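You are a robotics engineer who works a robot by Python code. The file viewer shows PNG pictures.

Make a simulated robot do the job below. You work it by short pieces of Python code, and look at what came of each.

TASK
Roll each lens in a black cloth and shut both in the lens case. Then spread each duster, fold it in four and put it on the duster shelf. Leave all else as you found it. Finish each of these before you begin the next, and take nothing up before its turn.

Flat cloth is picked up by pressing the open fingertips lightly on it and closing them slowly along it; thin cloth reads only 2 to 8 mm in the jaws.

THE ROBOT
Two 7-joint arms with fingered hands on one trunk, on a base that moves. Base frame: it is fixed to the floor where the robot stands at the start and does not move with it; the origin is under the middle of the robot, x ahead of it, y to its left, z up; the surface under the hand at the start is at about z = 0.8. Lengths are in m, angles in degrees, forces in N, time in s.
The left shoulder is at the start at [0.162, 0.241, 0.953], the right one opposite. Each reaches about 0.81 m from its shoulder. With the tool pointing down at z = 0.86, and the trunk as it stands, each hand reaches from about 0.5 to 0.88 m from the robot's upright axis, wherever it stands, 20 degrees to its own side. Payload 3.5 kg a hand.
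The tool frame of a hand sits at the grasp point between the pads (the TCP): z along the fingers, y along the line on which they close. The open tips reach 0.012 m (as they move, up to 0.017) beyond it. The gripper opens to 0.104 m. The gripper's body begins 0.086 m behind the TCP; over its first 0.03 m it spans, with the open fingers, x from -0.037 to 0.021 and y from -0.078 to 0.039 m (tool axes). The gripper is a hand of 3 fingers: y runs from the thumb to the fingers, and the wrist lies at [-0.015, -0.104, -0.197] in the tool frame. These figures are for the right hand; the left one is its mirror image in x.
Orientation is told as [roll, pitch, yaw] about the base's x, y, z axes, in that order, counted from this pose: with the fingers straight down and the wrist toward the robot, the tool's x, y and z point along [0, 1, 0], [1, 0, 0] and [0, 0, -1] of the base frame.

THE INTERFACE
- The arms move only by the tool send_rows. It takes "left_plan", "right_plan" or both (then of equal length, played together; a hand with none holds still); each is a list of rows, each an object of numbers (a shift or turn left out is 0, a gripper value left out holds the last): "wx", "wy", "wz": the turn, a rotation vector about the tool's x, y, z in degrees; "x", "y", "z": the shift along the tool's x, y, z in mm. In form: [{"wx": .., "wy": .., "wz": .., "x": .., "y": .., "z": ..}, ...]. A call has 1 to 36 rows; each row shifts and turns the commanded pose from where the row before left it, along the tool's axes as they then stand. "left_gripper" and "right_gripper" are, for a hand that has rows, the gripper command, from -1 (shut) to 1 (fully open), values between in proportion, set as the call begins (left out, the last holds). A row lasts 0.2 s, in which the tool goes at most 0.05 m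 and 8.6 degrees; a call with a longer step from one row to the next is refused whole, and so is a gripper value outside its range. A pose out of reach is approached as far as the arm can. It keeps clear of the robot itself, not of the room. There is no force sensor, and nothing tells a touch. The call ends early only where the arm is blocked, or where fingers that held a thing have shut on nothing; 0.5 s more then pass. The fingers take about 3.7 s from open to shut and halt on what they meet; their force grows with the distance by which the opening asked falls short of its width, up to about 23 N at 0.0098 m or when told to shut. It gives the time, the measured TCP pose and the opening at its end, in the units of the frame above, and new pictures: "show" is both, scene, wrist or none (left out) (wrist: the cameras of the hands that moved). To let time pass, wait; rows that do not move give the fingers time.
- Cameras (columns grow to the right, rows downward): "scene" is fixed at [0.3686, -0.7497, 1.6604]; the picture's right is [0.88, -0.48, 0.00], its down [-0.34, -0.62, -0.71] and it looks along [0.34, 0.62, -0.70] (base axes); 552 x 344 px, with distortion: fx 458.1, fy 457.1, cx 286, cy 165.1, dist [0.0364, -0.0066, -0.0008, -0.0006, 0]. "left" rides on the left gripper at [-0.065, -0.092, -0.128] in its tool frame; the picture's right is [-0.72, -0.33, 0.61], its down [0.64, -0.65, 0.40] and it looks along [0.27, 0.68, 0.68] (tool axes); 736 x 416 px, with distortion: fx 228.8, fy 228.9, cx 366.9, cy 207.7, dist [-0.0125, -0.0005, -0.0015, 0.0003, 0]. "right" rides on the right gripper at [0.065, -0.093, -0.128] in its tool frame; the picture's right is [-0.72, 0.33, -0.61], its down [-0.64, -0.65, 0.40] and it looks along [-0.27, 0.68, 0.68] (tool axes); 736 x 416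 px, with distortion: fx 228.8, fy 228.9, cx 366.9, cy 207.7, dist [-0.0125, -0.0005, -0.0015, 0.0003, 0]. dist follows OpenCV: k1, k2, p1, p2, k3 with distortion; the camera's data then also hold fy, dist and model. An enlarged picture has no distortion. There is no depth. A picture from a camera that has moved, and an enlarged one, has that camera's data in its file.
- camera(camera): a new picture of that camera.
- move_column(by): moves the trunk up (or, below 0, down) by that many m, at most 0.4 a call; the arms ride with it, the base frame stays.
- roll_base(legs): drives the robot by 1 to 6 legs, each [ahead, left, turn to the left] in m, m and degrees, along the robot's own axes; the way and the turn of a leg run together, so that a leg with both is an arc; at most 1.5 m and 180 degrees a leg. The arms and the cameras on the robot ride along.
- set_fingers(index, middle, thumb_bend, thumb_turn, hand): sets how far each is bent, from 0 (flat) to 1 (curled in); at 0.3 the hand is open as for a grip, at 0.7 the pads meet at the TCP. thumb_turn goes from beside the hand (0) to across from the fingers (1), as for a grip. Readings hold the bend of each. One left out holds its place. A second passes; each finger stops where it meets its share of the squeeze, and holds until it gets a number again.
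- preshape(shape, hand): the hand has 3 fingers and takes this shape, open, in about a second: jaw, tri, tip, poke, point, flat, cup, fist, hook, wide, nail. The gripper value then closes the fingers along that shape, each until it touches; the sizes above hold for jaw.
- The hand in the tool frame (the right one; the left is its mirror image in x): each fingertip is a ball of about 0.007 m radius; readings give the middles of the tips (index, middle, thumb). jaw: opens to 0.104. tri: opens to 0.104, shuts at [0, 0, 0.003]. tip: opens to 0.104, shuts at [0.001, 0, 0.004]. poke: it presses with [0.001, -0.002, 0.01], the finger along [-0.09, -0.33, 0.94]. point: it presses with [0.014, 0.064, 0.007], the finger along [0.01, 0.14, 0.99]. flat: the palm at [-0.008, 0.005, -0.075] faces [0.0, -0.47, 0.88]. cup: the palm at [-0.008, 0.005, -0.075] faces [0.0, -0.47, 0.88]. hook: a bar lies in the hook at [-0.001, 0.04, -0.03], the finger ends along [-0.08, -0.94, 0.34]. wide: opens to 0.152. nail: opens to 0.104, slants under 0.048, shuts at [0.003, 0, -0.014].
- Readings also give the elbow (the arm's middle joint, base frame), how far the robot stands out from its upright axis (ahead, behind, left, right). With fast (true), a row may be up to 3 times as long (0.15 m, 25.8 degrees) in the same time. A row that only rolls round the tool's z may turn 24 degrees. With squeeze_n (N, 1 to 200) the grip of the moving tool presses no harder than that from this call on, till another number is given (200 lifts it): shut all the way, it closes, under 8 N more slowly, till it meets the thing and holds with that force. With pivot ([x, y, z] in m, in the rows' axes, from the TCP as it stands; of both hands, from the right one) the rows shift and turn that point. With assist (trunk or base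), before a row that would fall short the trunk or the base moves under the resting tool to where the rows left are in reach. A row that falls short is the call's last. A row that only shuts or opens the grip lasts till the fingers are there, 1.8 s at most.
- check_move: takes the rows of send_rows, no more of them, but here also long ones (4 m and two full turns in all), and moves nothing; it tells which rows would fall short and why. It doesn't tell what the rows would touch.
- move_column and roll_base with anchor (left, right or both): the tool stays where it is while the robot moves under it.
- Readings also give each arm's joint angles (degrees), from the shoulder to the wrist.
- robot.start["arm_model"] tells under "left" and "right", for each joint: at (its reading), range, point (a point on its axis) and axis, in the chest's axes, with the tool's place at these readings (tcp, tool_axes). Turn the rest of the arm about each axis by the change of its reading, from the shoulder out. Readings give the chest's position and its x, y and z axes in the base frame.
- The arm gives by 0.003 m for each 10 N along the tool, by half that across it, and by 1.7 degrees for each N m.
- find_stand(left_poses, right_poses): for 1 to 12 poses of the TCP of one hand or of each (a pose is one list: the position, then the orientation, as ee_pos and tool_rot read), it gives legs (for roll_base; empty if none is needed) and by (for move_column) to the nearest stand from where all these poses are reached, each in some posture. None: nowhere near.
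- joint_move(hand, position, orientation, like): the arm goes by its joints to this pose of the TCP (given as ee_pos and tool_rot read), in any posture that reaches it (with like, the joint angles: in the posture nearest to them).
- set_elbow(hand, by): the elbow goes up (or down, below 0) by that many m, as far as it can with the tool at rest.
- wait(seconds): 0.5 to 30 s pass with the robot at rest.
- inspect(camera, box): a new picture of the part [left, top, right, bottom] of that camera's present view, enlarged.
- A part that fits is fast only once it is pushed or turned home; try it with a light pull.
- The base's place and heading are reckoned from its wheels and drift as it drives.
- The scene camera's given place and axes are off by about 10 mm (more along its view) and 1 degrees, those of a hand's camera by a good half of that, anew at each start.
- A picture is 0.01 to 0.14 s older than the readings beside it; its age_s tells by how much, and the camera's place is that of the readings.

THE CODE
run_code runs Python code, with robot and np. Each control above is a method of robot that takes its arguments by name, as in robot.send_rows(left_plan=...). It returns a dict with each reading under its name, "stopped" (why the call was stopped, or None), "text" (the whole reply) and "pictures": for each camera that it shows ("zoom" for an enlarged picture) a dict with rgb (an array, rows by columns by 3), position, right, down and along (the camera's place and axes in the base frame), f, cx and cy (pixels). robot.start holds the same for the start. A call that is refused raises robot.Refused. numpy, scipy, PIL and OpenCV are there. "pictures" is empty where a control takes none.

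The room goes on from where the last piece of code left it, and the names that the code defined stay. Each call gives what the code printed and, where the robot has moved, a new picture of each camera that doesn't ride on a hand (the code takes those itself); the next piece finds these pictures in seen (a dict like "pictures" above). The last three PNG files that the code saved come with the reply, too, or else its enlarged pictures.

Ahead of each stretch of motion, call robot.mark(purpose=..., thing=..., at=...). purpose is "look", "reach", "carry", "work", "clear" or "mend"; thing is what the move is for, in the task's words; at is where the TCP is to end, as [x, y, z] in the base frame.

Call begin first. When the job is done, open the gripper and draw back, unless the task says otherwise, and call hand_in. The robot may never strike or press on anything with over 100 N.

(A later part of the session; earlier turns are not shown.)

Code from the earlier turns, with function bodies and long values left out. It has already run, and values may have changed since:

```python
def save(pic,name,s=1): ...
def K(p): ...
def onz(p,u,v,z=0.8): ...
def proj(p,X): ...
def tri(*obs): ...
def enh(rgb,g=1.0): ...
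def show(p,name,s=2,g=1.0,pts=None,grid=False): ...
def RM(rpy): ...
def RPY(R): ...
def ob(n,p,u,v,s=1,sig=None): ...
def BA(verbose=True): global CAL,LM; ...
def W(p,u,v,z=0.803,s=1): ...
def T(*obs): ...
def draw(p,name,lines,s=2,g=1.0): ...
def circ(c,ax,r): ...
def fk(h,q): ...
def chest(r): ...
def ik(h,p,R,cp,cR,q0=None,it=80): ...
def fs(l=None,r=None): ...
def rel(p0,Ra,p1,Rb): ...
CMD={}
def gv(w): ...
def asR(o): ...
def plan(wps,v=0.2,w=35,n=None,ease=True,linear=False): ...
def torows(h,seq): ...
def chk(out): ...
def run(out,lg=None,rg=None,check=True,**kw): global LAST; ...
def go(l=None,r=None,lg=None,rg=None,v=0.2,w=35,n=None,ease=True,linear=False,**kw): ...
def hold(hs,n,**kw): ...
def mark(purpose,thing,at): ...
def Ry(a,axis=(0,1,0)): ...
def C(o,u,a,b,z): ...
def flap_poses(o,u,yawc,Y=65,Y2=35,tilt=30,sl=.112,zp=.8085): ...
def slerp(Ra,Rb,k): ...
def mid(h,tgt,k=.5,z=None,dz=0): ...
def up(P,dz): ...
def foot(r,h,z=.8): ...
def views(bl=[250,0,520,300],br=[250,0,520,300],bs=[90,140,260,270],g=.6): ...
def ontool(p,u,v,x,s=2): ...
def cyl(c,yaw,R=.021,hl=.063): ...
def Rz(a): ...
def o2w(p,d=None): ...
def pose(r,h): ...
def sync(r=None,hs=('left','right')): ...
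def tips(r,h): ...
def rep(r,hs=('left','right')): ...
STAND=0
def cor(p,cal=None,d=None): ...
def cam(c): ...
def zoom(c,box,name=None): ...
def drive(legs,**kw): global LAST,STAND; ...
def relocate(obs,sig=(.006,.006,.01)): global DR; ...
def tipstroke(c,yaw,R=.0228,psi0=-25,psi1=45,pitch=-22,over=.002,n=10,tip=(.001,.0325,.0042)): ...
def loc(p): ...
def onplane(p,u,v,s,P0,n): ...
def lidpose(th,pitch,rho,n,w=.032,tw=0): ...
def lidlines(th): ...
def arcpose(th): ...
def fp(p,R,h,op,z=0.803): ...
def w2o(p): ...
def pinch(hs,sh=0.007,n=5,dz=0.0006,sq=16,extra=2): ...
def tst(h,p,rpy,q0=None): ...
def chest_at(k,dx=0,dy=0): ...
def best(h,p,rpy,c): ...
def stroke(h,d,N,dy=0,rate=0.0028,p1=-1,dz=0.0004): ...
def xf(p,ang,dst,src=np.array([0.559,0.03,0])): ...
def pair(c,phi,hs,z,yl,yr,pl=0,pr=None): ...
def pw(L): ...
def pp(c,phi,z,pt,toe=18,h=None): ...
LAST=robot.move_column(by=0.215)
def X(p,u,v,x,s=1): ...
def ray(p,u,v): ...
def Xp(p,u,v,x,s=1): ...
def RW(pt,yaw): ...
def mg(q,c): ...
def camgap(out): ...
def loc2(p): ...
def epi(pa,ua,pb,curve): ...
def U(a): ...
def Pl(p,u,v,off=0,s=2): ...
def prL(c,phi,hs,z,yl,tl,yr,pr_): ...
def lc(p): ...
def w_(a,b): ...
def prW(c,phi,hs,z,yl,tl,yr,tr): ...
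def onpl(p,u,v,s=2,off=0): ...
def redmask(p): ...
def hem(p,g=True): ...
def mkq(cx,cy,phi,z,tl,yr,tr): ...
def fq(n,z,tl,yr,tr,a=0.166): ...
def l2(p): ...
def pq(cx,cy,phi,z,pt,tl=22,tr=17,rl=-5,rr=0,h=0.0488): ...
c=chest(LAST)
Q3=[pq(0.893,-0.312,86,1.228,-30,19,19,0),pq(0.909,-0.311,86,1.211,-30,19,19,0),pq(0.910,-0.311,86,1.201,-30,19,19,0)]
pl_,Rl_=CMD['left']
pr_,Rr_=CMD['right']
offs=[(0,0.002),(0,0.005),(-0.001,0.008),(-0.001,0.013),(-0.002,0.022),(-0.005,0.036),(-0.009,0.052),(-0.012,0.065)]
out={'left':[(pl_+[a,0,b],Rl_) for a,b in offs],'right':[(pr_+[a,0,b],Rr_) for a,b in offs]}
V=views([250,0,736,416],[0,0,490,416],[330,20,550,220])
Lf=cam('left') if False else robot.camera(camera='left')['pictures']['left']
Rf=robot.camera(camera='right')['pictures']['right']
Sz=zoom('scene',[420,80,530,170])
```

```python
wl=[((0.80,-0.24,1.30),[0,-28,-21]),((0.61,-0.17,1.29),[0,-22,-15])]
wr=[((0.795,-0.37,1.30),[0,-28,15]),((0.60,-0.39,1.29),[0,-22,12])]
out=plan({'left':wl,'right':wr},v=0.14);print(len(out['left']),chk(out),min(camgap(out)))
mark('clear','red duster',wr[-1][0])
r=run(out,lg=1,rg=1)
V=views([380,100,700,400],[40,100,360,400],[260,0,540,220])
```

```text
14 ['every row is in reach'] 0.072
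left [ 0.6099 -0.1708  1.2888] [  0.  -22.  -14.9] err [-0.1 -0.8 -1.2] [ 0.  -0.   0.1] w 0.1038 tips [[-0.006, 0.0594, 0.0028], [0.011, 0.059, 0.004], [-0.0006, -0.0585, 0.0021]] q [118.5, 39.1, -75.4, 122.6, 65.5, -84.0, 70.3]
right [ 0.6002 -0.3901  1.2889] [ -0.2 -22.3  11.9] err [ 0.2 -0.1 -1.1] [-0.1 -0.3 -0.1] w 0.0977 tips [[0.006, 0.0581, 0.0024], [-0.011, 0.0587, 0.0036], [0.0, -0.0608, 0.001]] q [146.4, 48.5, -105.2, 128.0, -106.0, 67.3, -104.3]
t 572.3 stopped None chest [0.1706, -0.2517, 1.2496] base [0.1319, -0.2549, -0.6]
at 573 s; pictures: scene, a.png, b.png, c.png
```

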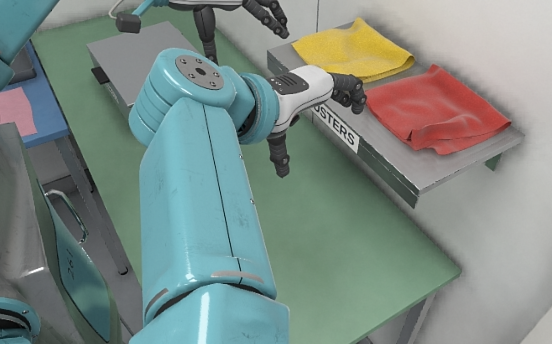

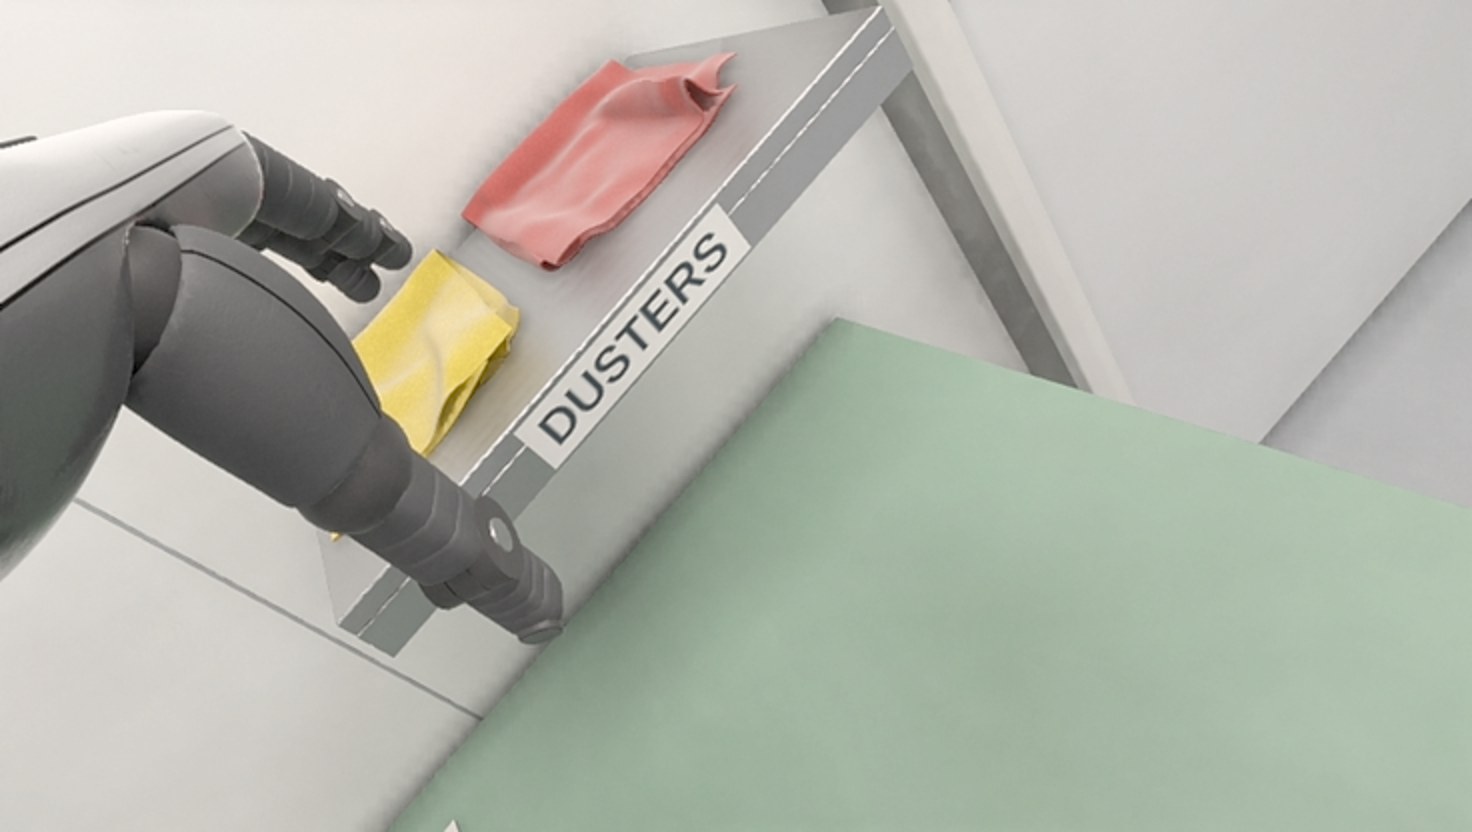

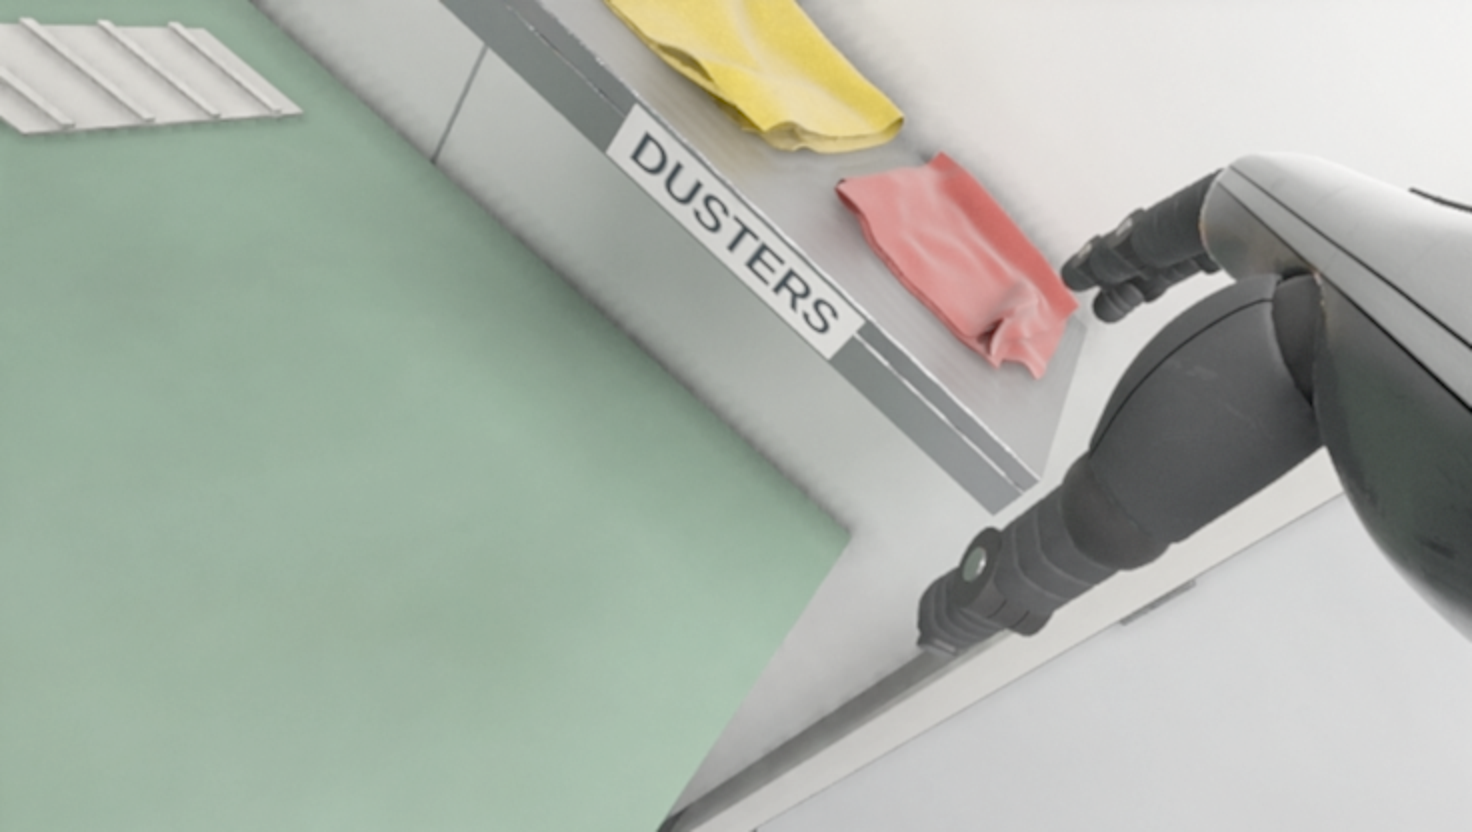

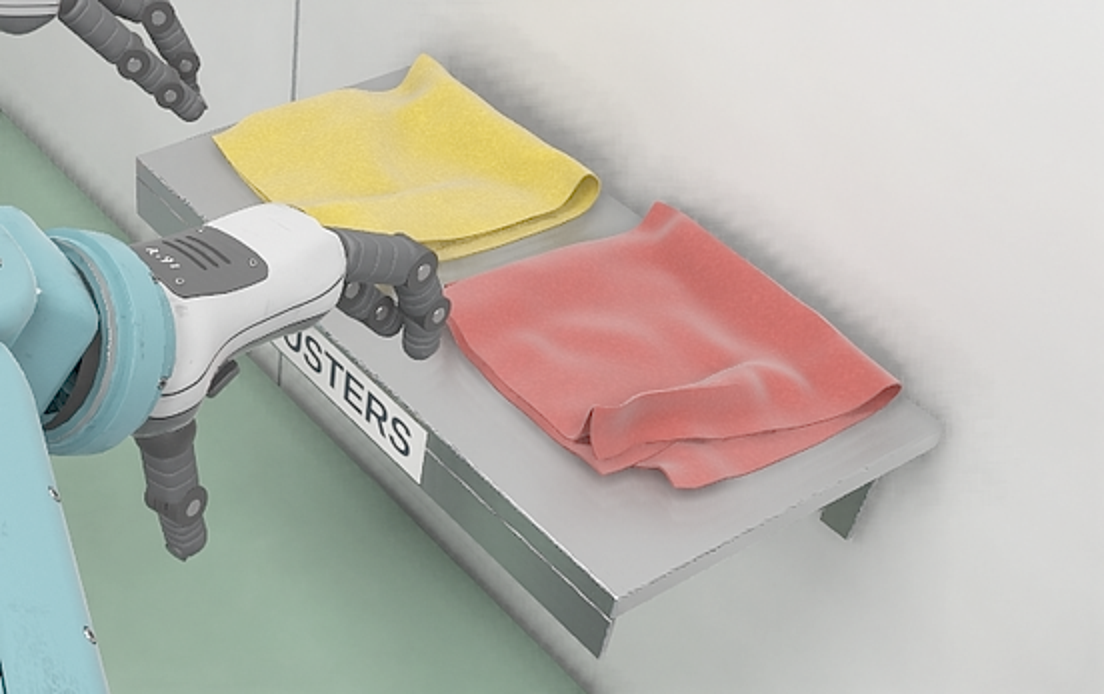

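```python
A=zoom('scene',[390,105,470,165]);show(A,'a.png',2,0.55)
B=zoom('left',[490,105,590,200]);show(B,'b.png',2,0.7)
Cc=zoom('right',[180,140,290,250]);show(Cc,'c.png',2,0.7)
```

```text
at 575 s; pictures: a.png, b.png, c.png
```

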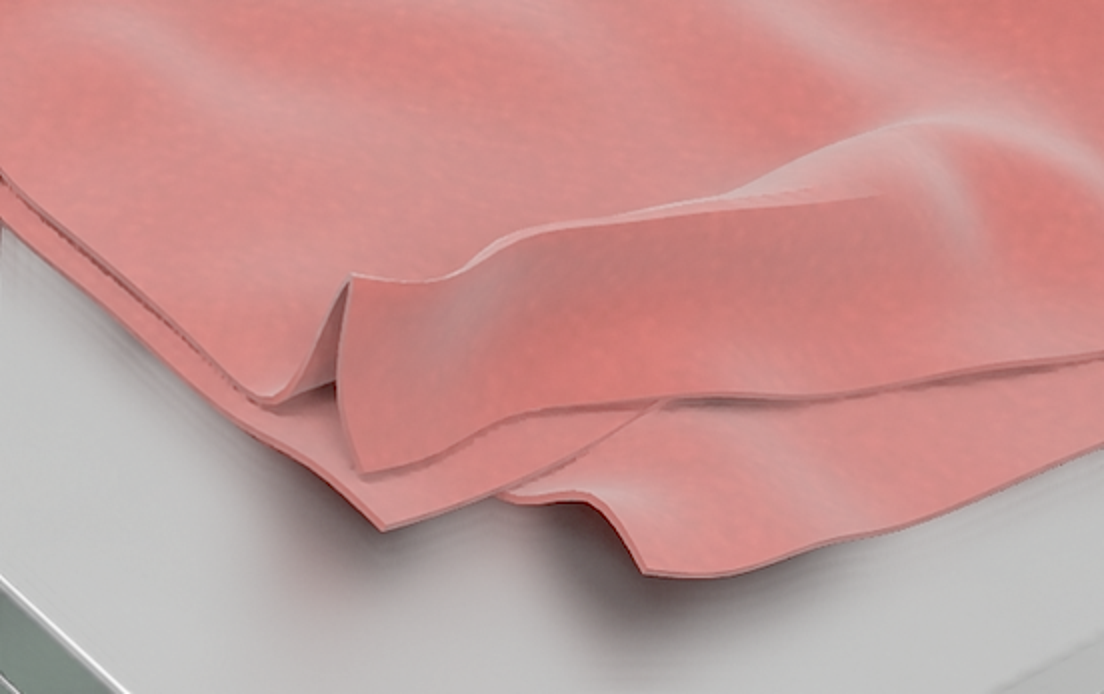

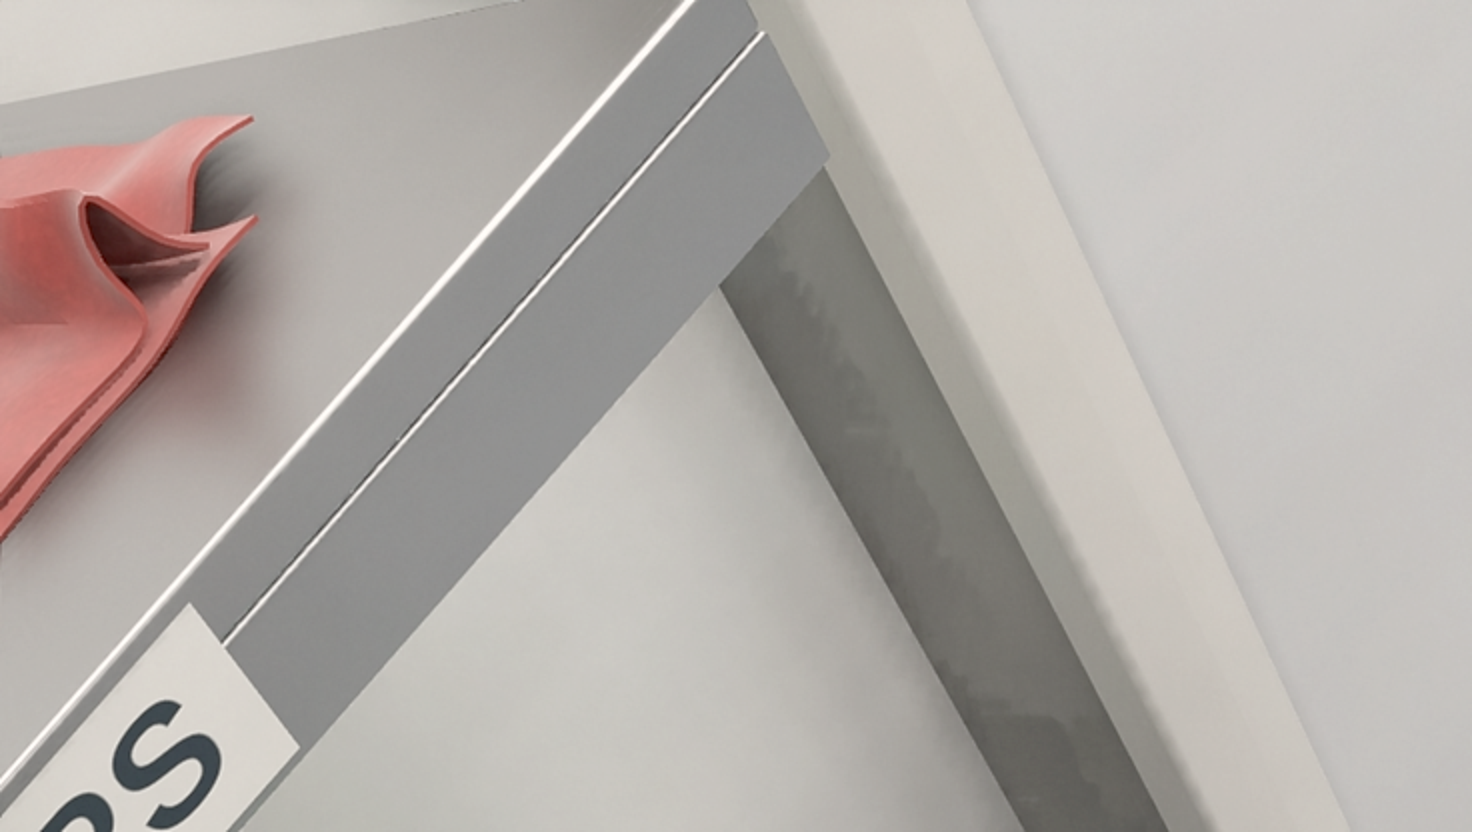

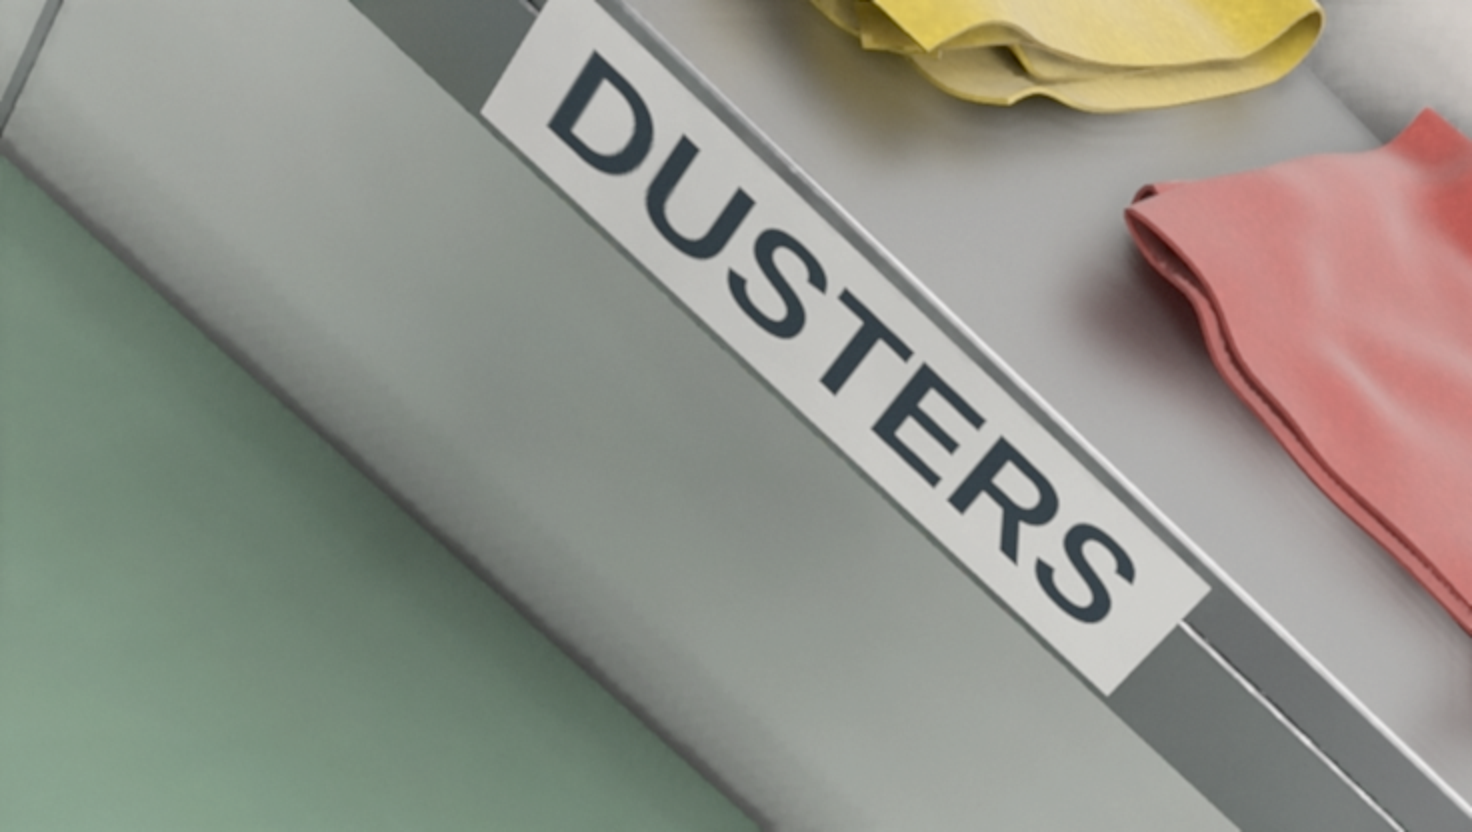

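```python
P={}
for nm,a,b in [('top corner',(362,473),(208,246)),('2nd corner',(385,529),(257,219)),('bottom corner',(645,573),(253,120)),('ridge',(352,275),(88,198)),('valley',(268,402),(148,325))]:
    x=T((A,*a,2),(B,*b,2));P[nm]=x[0];print(nm,x)
print(np.linalg.norm(P['top corner']-P['bottom corner']),np.linalg.norm(P['2nd corner']-P['bottom corner']))
print('fold corner top',T((V['left'],555,268,2),(V['right'],837,186,2)))
S1=zoom('scene',[0,0,200,170]);show(S1,'a.png',2,0.7)
S2=zoom('left',[440,200,736,416]);show(S2,'b.png',2,0.7)
S3=zoom('right',[0,0,368,416]);show(S3,'c.png',2,0.7)
```

```text
top corner (array([ 0.7779, -0.3867,  1.187 ]), [0.0002, 0.0002])
2nd corner (array([ 0.7752, -0.395 ,  1.1851]), [0.0001, 0.0001])
bottom corner (array([ 0.7972, -0.4189,  1.1871]), [0.0003, 0.0003])
ridge (array([ 0.78  , -0.375 ,  1.2108]), [0.0002, 0.0002])
valley (array([ 0.777 , -0.369 ,  1.1857]), [0.0001, 0.0001])
0.03757322290050502 0.03255624375655159
fold corner top (array([ 0.7806, -0.2456,  1.1904]), [0.0009, 0.0009])
at 578 s; pictures: a.png, b.png, c.png
```

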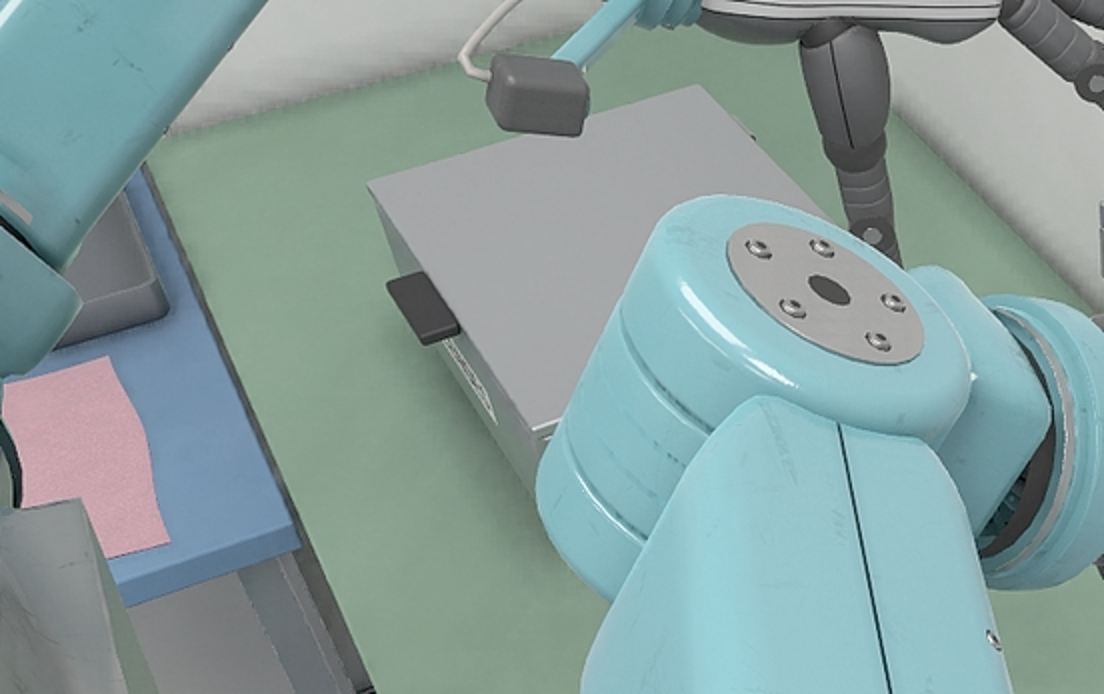

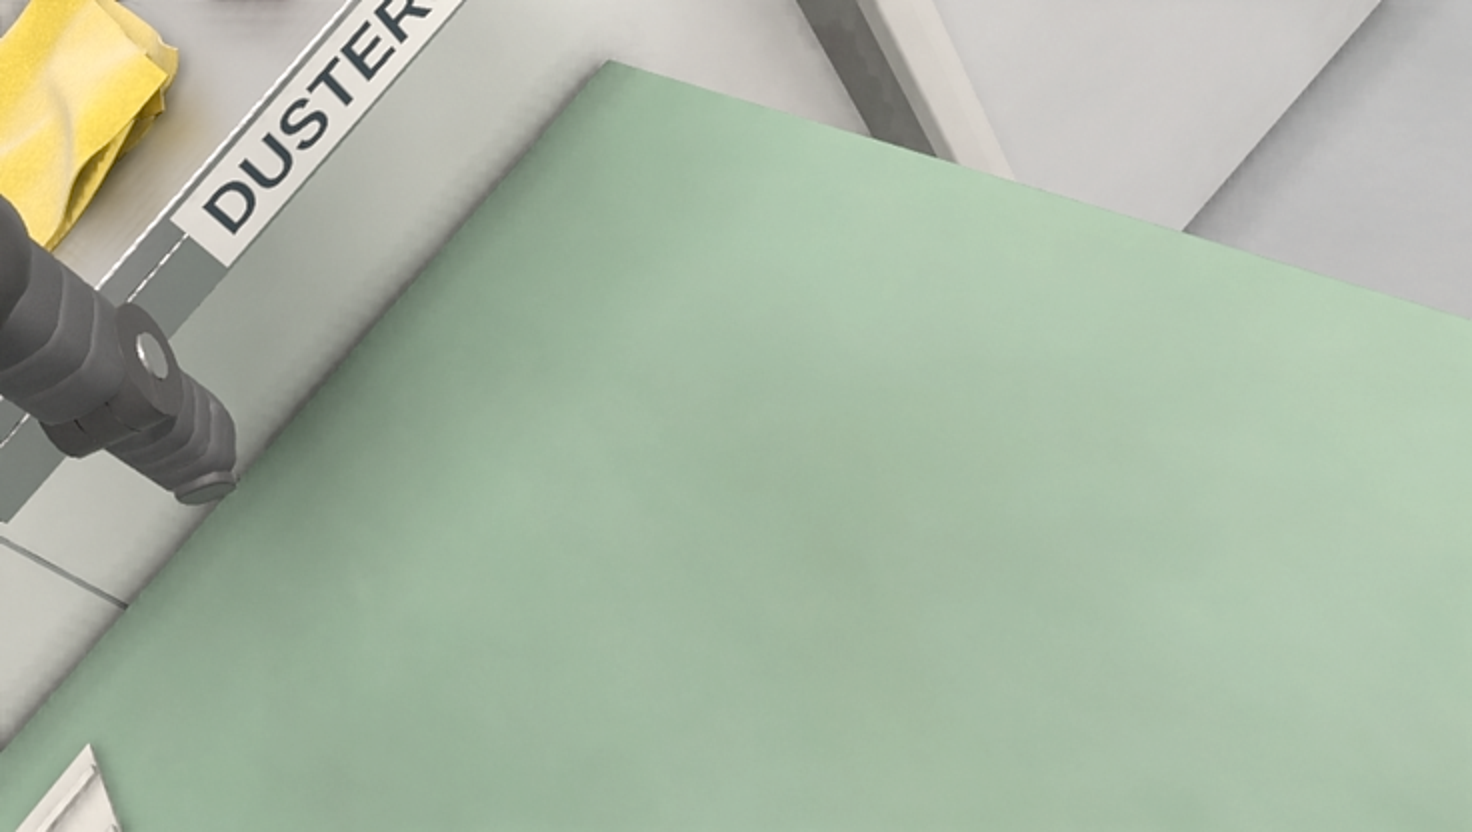

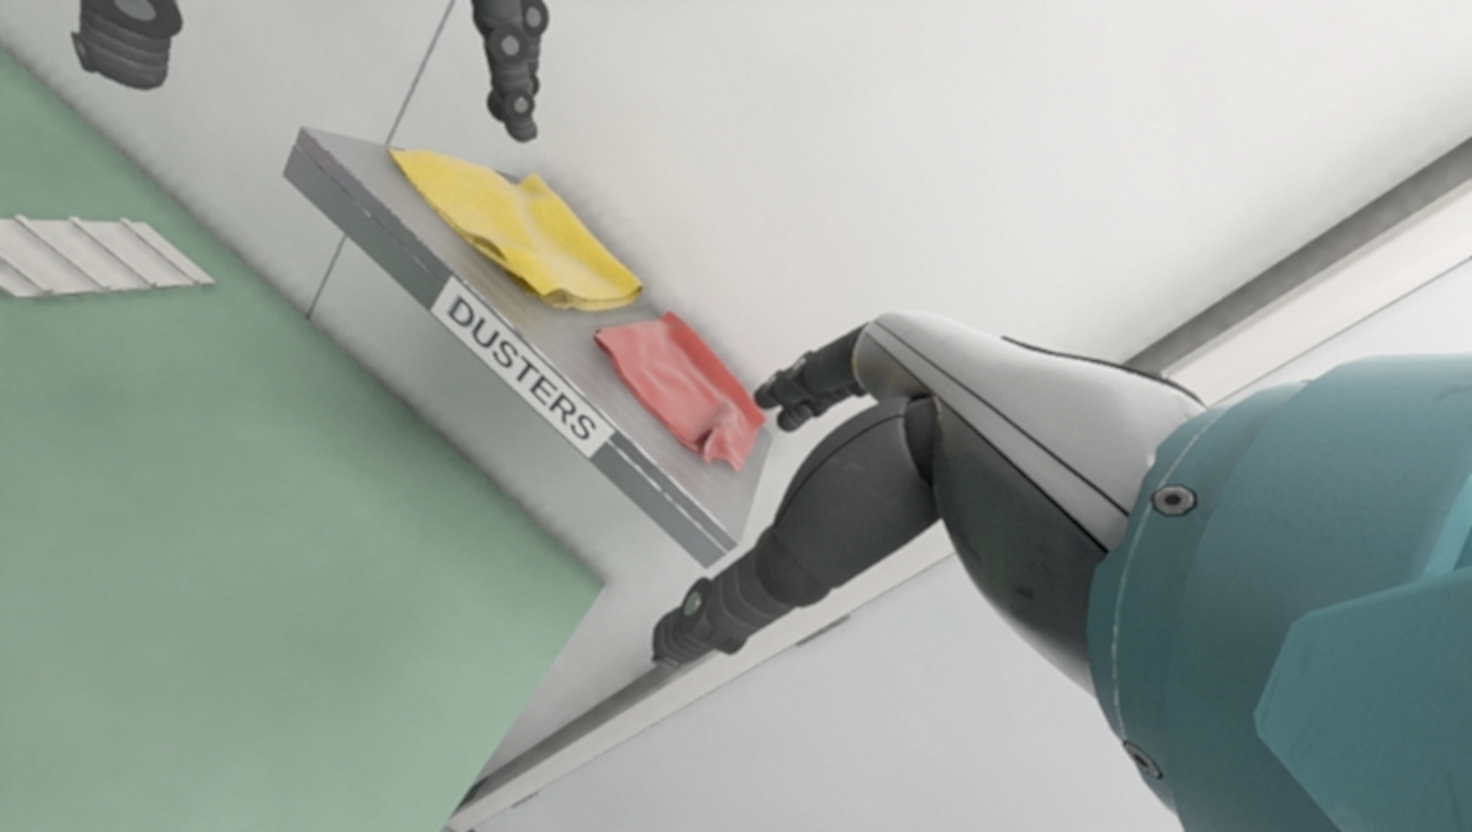

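```python
for uv in [(362,473),(440,455),(520,412),(660,398),(800,395),(950,372),(1100,352)]: print('hem',uv,W(A,*uv,1.186,2).round(3))
for uv in [(645,573),(800,550),(950,510),(1100,445)]: print('bottom hem',uv,W(A,*uv,1.179,2).round(3))
for uv in [(385,529),(500,497),(660,405)]: print('2nd hem',uv,W(A,*uv,1.183,2).round(3))
cl=np.array([(1080,385),(1130,366),(1200,360),(1280,364),(1350,366),(1420,358),(1465,353)],float)
cl=np.concatenate([np.linspace(a,b,20) for a,b in zip(cl[:-1],cl[1:])])
for uv in [(520,232),(620,214),(730,195),(820,152),(920,122)]:
    b_=min((T((A,*uv,2),(Lf,*q,2)) for q in cl),key=lambda x:x[1][0]);print('crest',uv,b_[0].round(3),b_[1])
for uv in [(1050,420),(1200,440),(1400,455)]: print('left foot',W(Lf,*uv,1.186,2).round(3))
c=chest(LAST)
for yaw in (-90,-80,-70):
    print(yaw,[round(best('left',np.array([0.82,-0.375,1.195]),RPY(RW(t,yaw)),c)[0],1) for t in (0,-10,-20,-30)],
     [round(best('right',np.array([0.82,-0.375,1.195]),RPY(RW(t,-yaw)),c)[0],1) for t in (0,-10,-20,-30)],
     [round(best('right',np.array([0.82,-0.375,1.195]),RPY(RW(t,yaw)),c)[0],1) for t in (0,-10,-20,-30)])
```

```text
hem (362, 473) [ 0.779 -0.386  1.186]
hem (440, 455) [ 0.79  -0.388  1.186]
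hem (520, 412) [ 0.804 -0.387  1.186]
hem (660, 398) [ 0.822 -0.394  1.186]
hem (800, 395) [ 0.839 -0.403  1.186]
hem (950, 372) [ 0.859 -0.409  1.186]
hem (1100, 352) [ 0.88  -0.416  1.186]
bottom hem (645, 573) [ 0.804 -0.414  1.179]
bottom hem (800, 550) [ 0.825 -0.42   1.179]
bottom hem (950, 510) [ 0.847 -0.424  1.179]
bottom hem (1100, 445) [ 0.873 -0.425  1.179]
2nd hem (385, 529) [ 0.777 -0.394  1.183]
2nd hem (500, 497) [ 0.794 -0.396  1.183]
2nd hem (660, 405) [ 0.824 -0.393  1.183]
crest (520, 232) [ 0.807 -0.377  1.209] [0.0, 0.0]
crest (620, 214) [ 0.822 -0.38   1.208] [0.0001, 0.0001]
crest (730, 195) [ 0.839 -0.383  1.206] [0.0002, 0.0002]
crest (820, 152) [ 0.855 -0.382  1.206] [0.0001, 0.0001]
crest (920, 122) [ 0.877 -0.379  1.199] [0.0011, 0.0011]
left foot [ 0.89  -0.37   1.186]
left foot [ 0.837 -0.368  1.186]
left foot [ 0.799 -0.37   1.186]
-90 [np.float64(-91.0), np.float64(-73.7), np.float64(-55.5), np.float64(-26.9)] [np.float64(-294.3), np.float64(-329.0), np.float64(-337.0), np.float64(-359.3)] [np.float64(-61.1), np.float64(-39.8), np.float64(-17.6), np.float64(14.3)]
-80 [np.float64(-87.0), np.float64(-59.7), np.float64(-41.1), np.float64(-17.0)] [np.float64(-269.3), np.float64(-280.7), np.float64(-304.7), np.float64(-283.2)] [np.float64(-50.6), np.float64(-26.0), np.float64(-2.9), np.float64(20.5)]
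-70 [np.float64(-79.1), np.float64(-49.0), np.float64(-30.3), np.float64(1.8)] [np.float64(-250.8), np.float64(-251.9), np.float64(-254.9), np.float64(-205.9)] [np.float64(-38.6), np.float64(-13.1), np.float64(18.1), np.float64(24.7)]
at 578 s; pictures: none, as the robot has not moved
```

```python
tb=np.array([0,-0.0428,0.003])
RLs=RM([0,-26,-17]);RRs=RM([0,-26,17])
def th(p,R): return (np.array(p)-R@tb,R)
zc=1.188
hl_=th((0.812,-0.268,zc+0.04),RLs);hr_=th((0.808,-0.399,zc+0.04),RRs)
dl_=th((0.812,-0.268,zc+0.003),RLs);dr_=th((0.808,-0.384,zc+0.003),RRs)
ml=(np.array([0.74,-0.235,1.288]),RM([0,-25,-16]));mr=(np.array([0.735,-0.39,1.288]),RM([0,-25,15]))
out=plan({'left':[ml,hl_],'right':[mr,hr_]},v=0.13)
o2=plan({'left':[ml,hl_,dl_,dl_],'right':[mr,hr_,dr_,th((0.808,-0.416,zc),RRs)]},v=0.13)
print(len(out['left']),chk(o2),camgap(o2),mg((dl_,dr_),c),dl_[0],dr_[0])
```

```text
13 ['every row is in reach'] [0.152, 0.145, 0.136, 0.127, 0.119, 0.111, 0.103, 0.095, 0.086, 0.077, 0.07, 0.067, 0.058, 0.054, 0.071, 0.084] [28.0, 39.3] [ 0.8475 -0.2789  1.2125] [ 0.8435 -0.3731  1.2125]
at 580 s; pictures: scene
```

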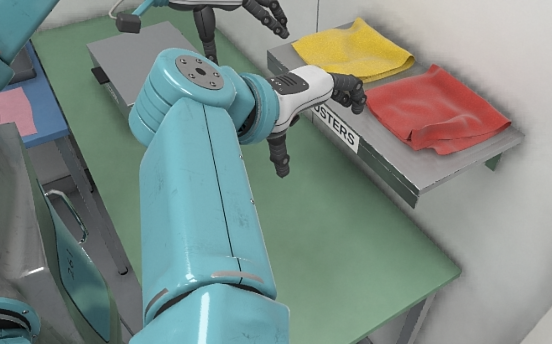

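```python
mark('mend','red duster',hr_[0])
r=run(out,lg=gv(0.07),rg=gv(0.07))
V=views([300,0,736,416],[60,100,460,416],[380,60,530,180])
```

```text
left [ 0.8484 -0.2787  1.2489] [  0.2 -25.9 -17. ] err [ 0.9  0.2 -0.6] [0.2 0.  0.1] w 0.0719 tips [[-0.0062, 0.0419, 0.0033], [0.011, 0.0421, 0.004], [0.0002, -0.0429, 0.0033]] q [106.8, 4.3, -82.3, 54.9, 55.1, -52.7, 43.7]
right [ 0.8437 -0.3877  1.2494] [ -0.1 -25.9  17.1] err [ 0.2  0.4 -0.1] [-0.1  0.1  0.1] w 0.0716 tips [[0.0054, 0.0424, 0.0041], [-0.0108, 0.0428, 0.004], [0.001, -0.0433, 0.0031]] q [121.0, 29.5, -108.0, 73.7, -104.9, 37.4, -137.1]
t 583.1 stopped None chest [0.1703, -0.2515, 1.2514] base [0.1319, -0.2549, -0.6]
at 583 s; pictures: scene, a.png, b.png, c.png
```

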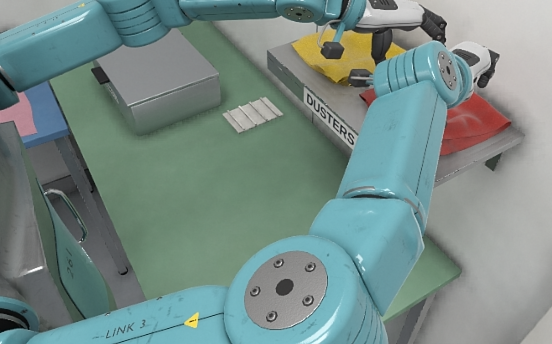

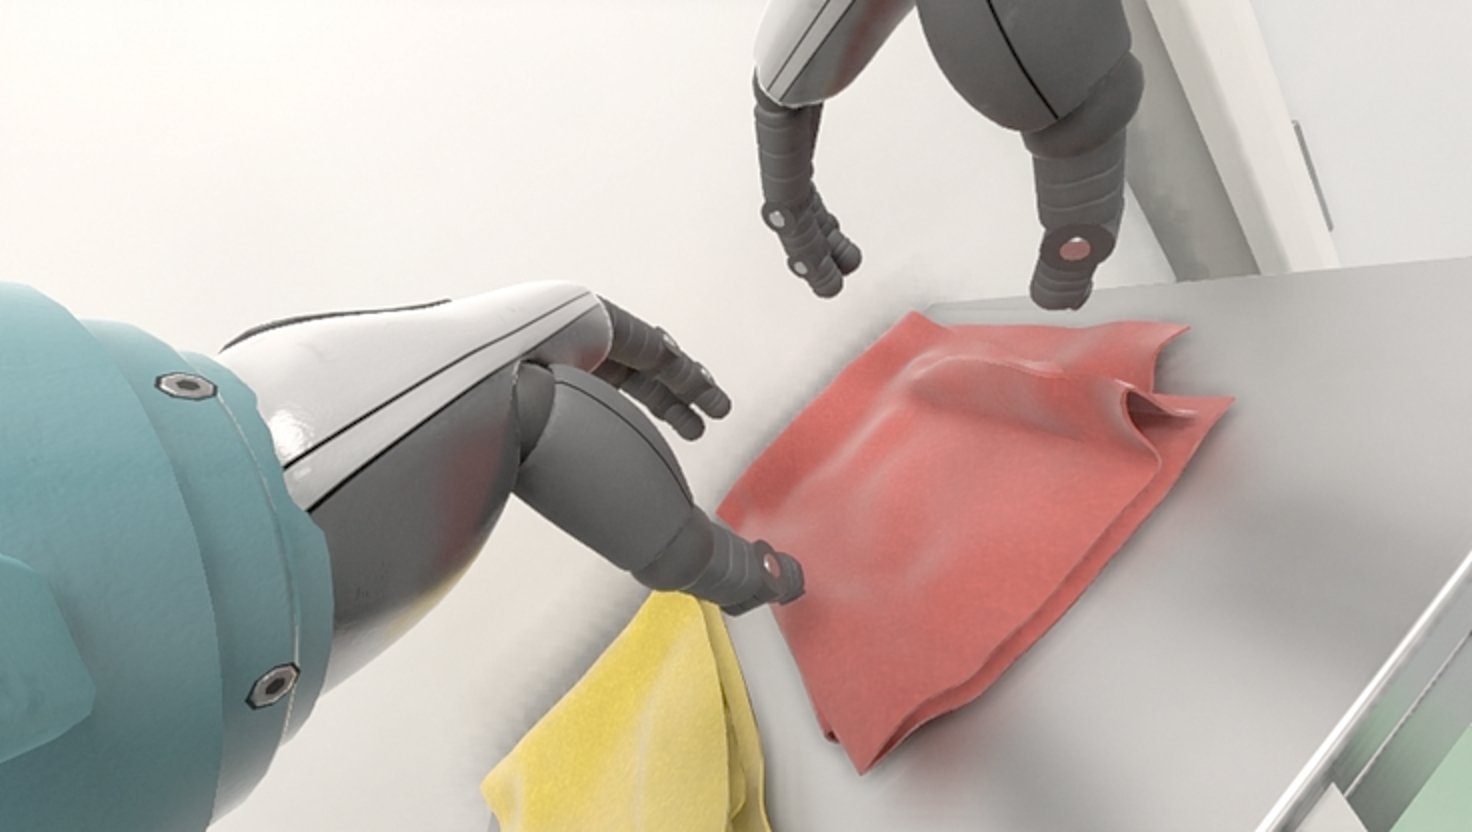

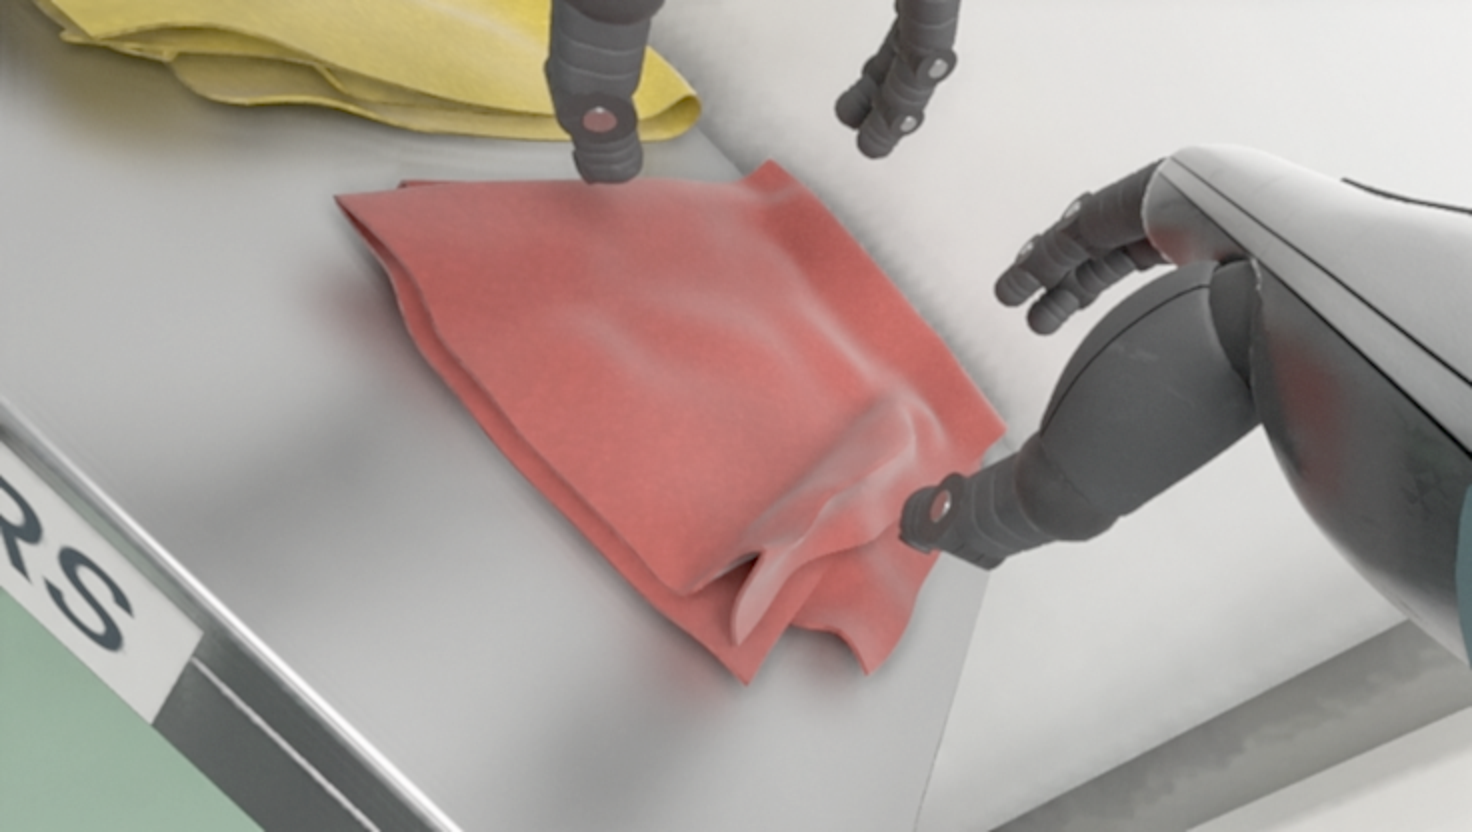

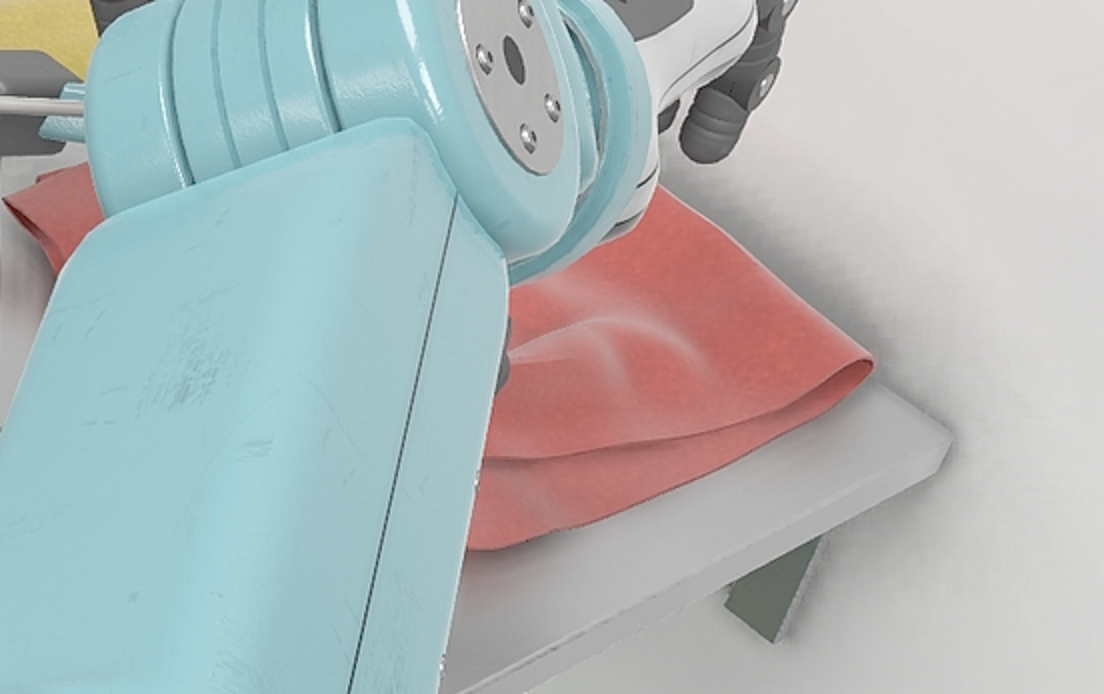

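```python
for uv in [(738,645),(790,575),(830,553),(870,540),(900,520)]: print('hem',uv,W(V['right'],*uv,1.186,2).round(4))
print(T((V['left'],1128,390,2),(V['right'],762,552,2)))
dl_=th((0.822,-0.268,zc+0.0005),RLs);dr_=th((0.812,-0.3835,zc+0.0005),RRs)
mark('mend','red duster',dr_[0])
r=go(l=[th((0.820,-0.268,zc+0.014),RLs),dl_],r=[th((0.812,-0.391,zc+0.014),RRs),dr_],v=0.045)
V=views([300,0,736,416],[60,100,460,416],None)
```

```text
hem (738, 645) [ 0.7798 -0.3874  1.186 ]
hem (790, 575) [ 0.8027 -0.3861  1.186 ]
hem (830, 553) [ 0.8176 -0.3911  1.186 ]
hem (870, 540) [ 0.8327 -0.3989  1.186 ]
hem (900, 520) [ 0.8492 -0.4035  1.186 ]
(array([ 0.7798, -0.3746,  1.2118]), [0.0001, 0.0001])
left [ 0.8563 -0.279   1.2125] [  0.2 -26.  -17. ] err [-1.2 -0.1  2.5] [ 0.2 -0.1  0.1] w 0.0704 tips [[-0.0062, 0.0419, 0.0033], [0.011, 0.0421, 0.004], [-0.0004, -0.041, 0.0025]] q [102.9, 4.3, -83.1, 54.6, 51.5, -49.7, 45.4]
right [ 0.8462 -0.3727  1.2128] [ -0.1 -25.8  17.2] err [-1.4 -0.1  2.8] [-0.1  0.2  0.2] w 0.0704 tips [[0.0054, 0.0424, 0.0041], [-0.0108, 0.0428, 0.004], [-0.0006, -0.042, 0.0024]] q [117.6, 28.0, -109.1, 75.0, -112.4, 35.4, -129.7]
t 585.0 stopped None chest [0.1691, -0.2515, 1.2515] base [0.1319, -0.2549, -0.6]
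at 585 s; pictures: scene, a.png, b.png
```

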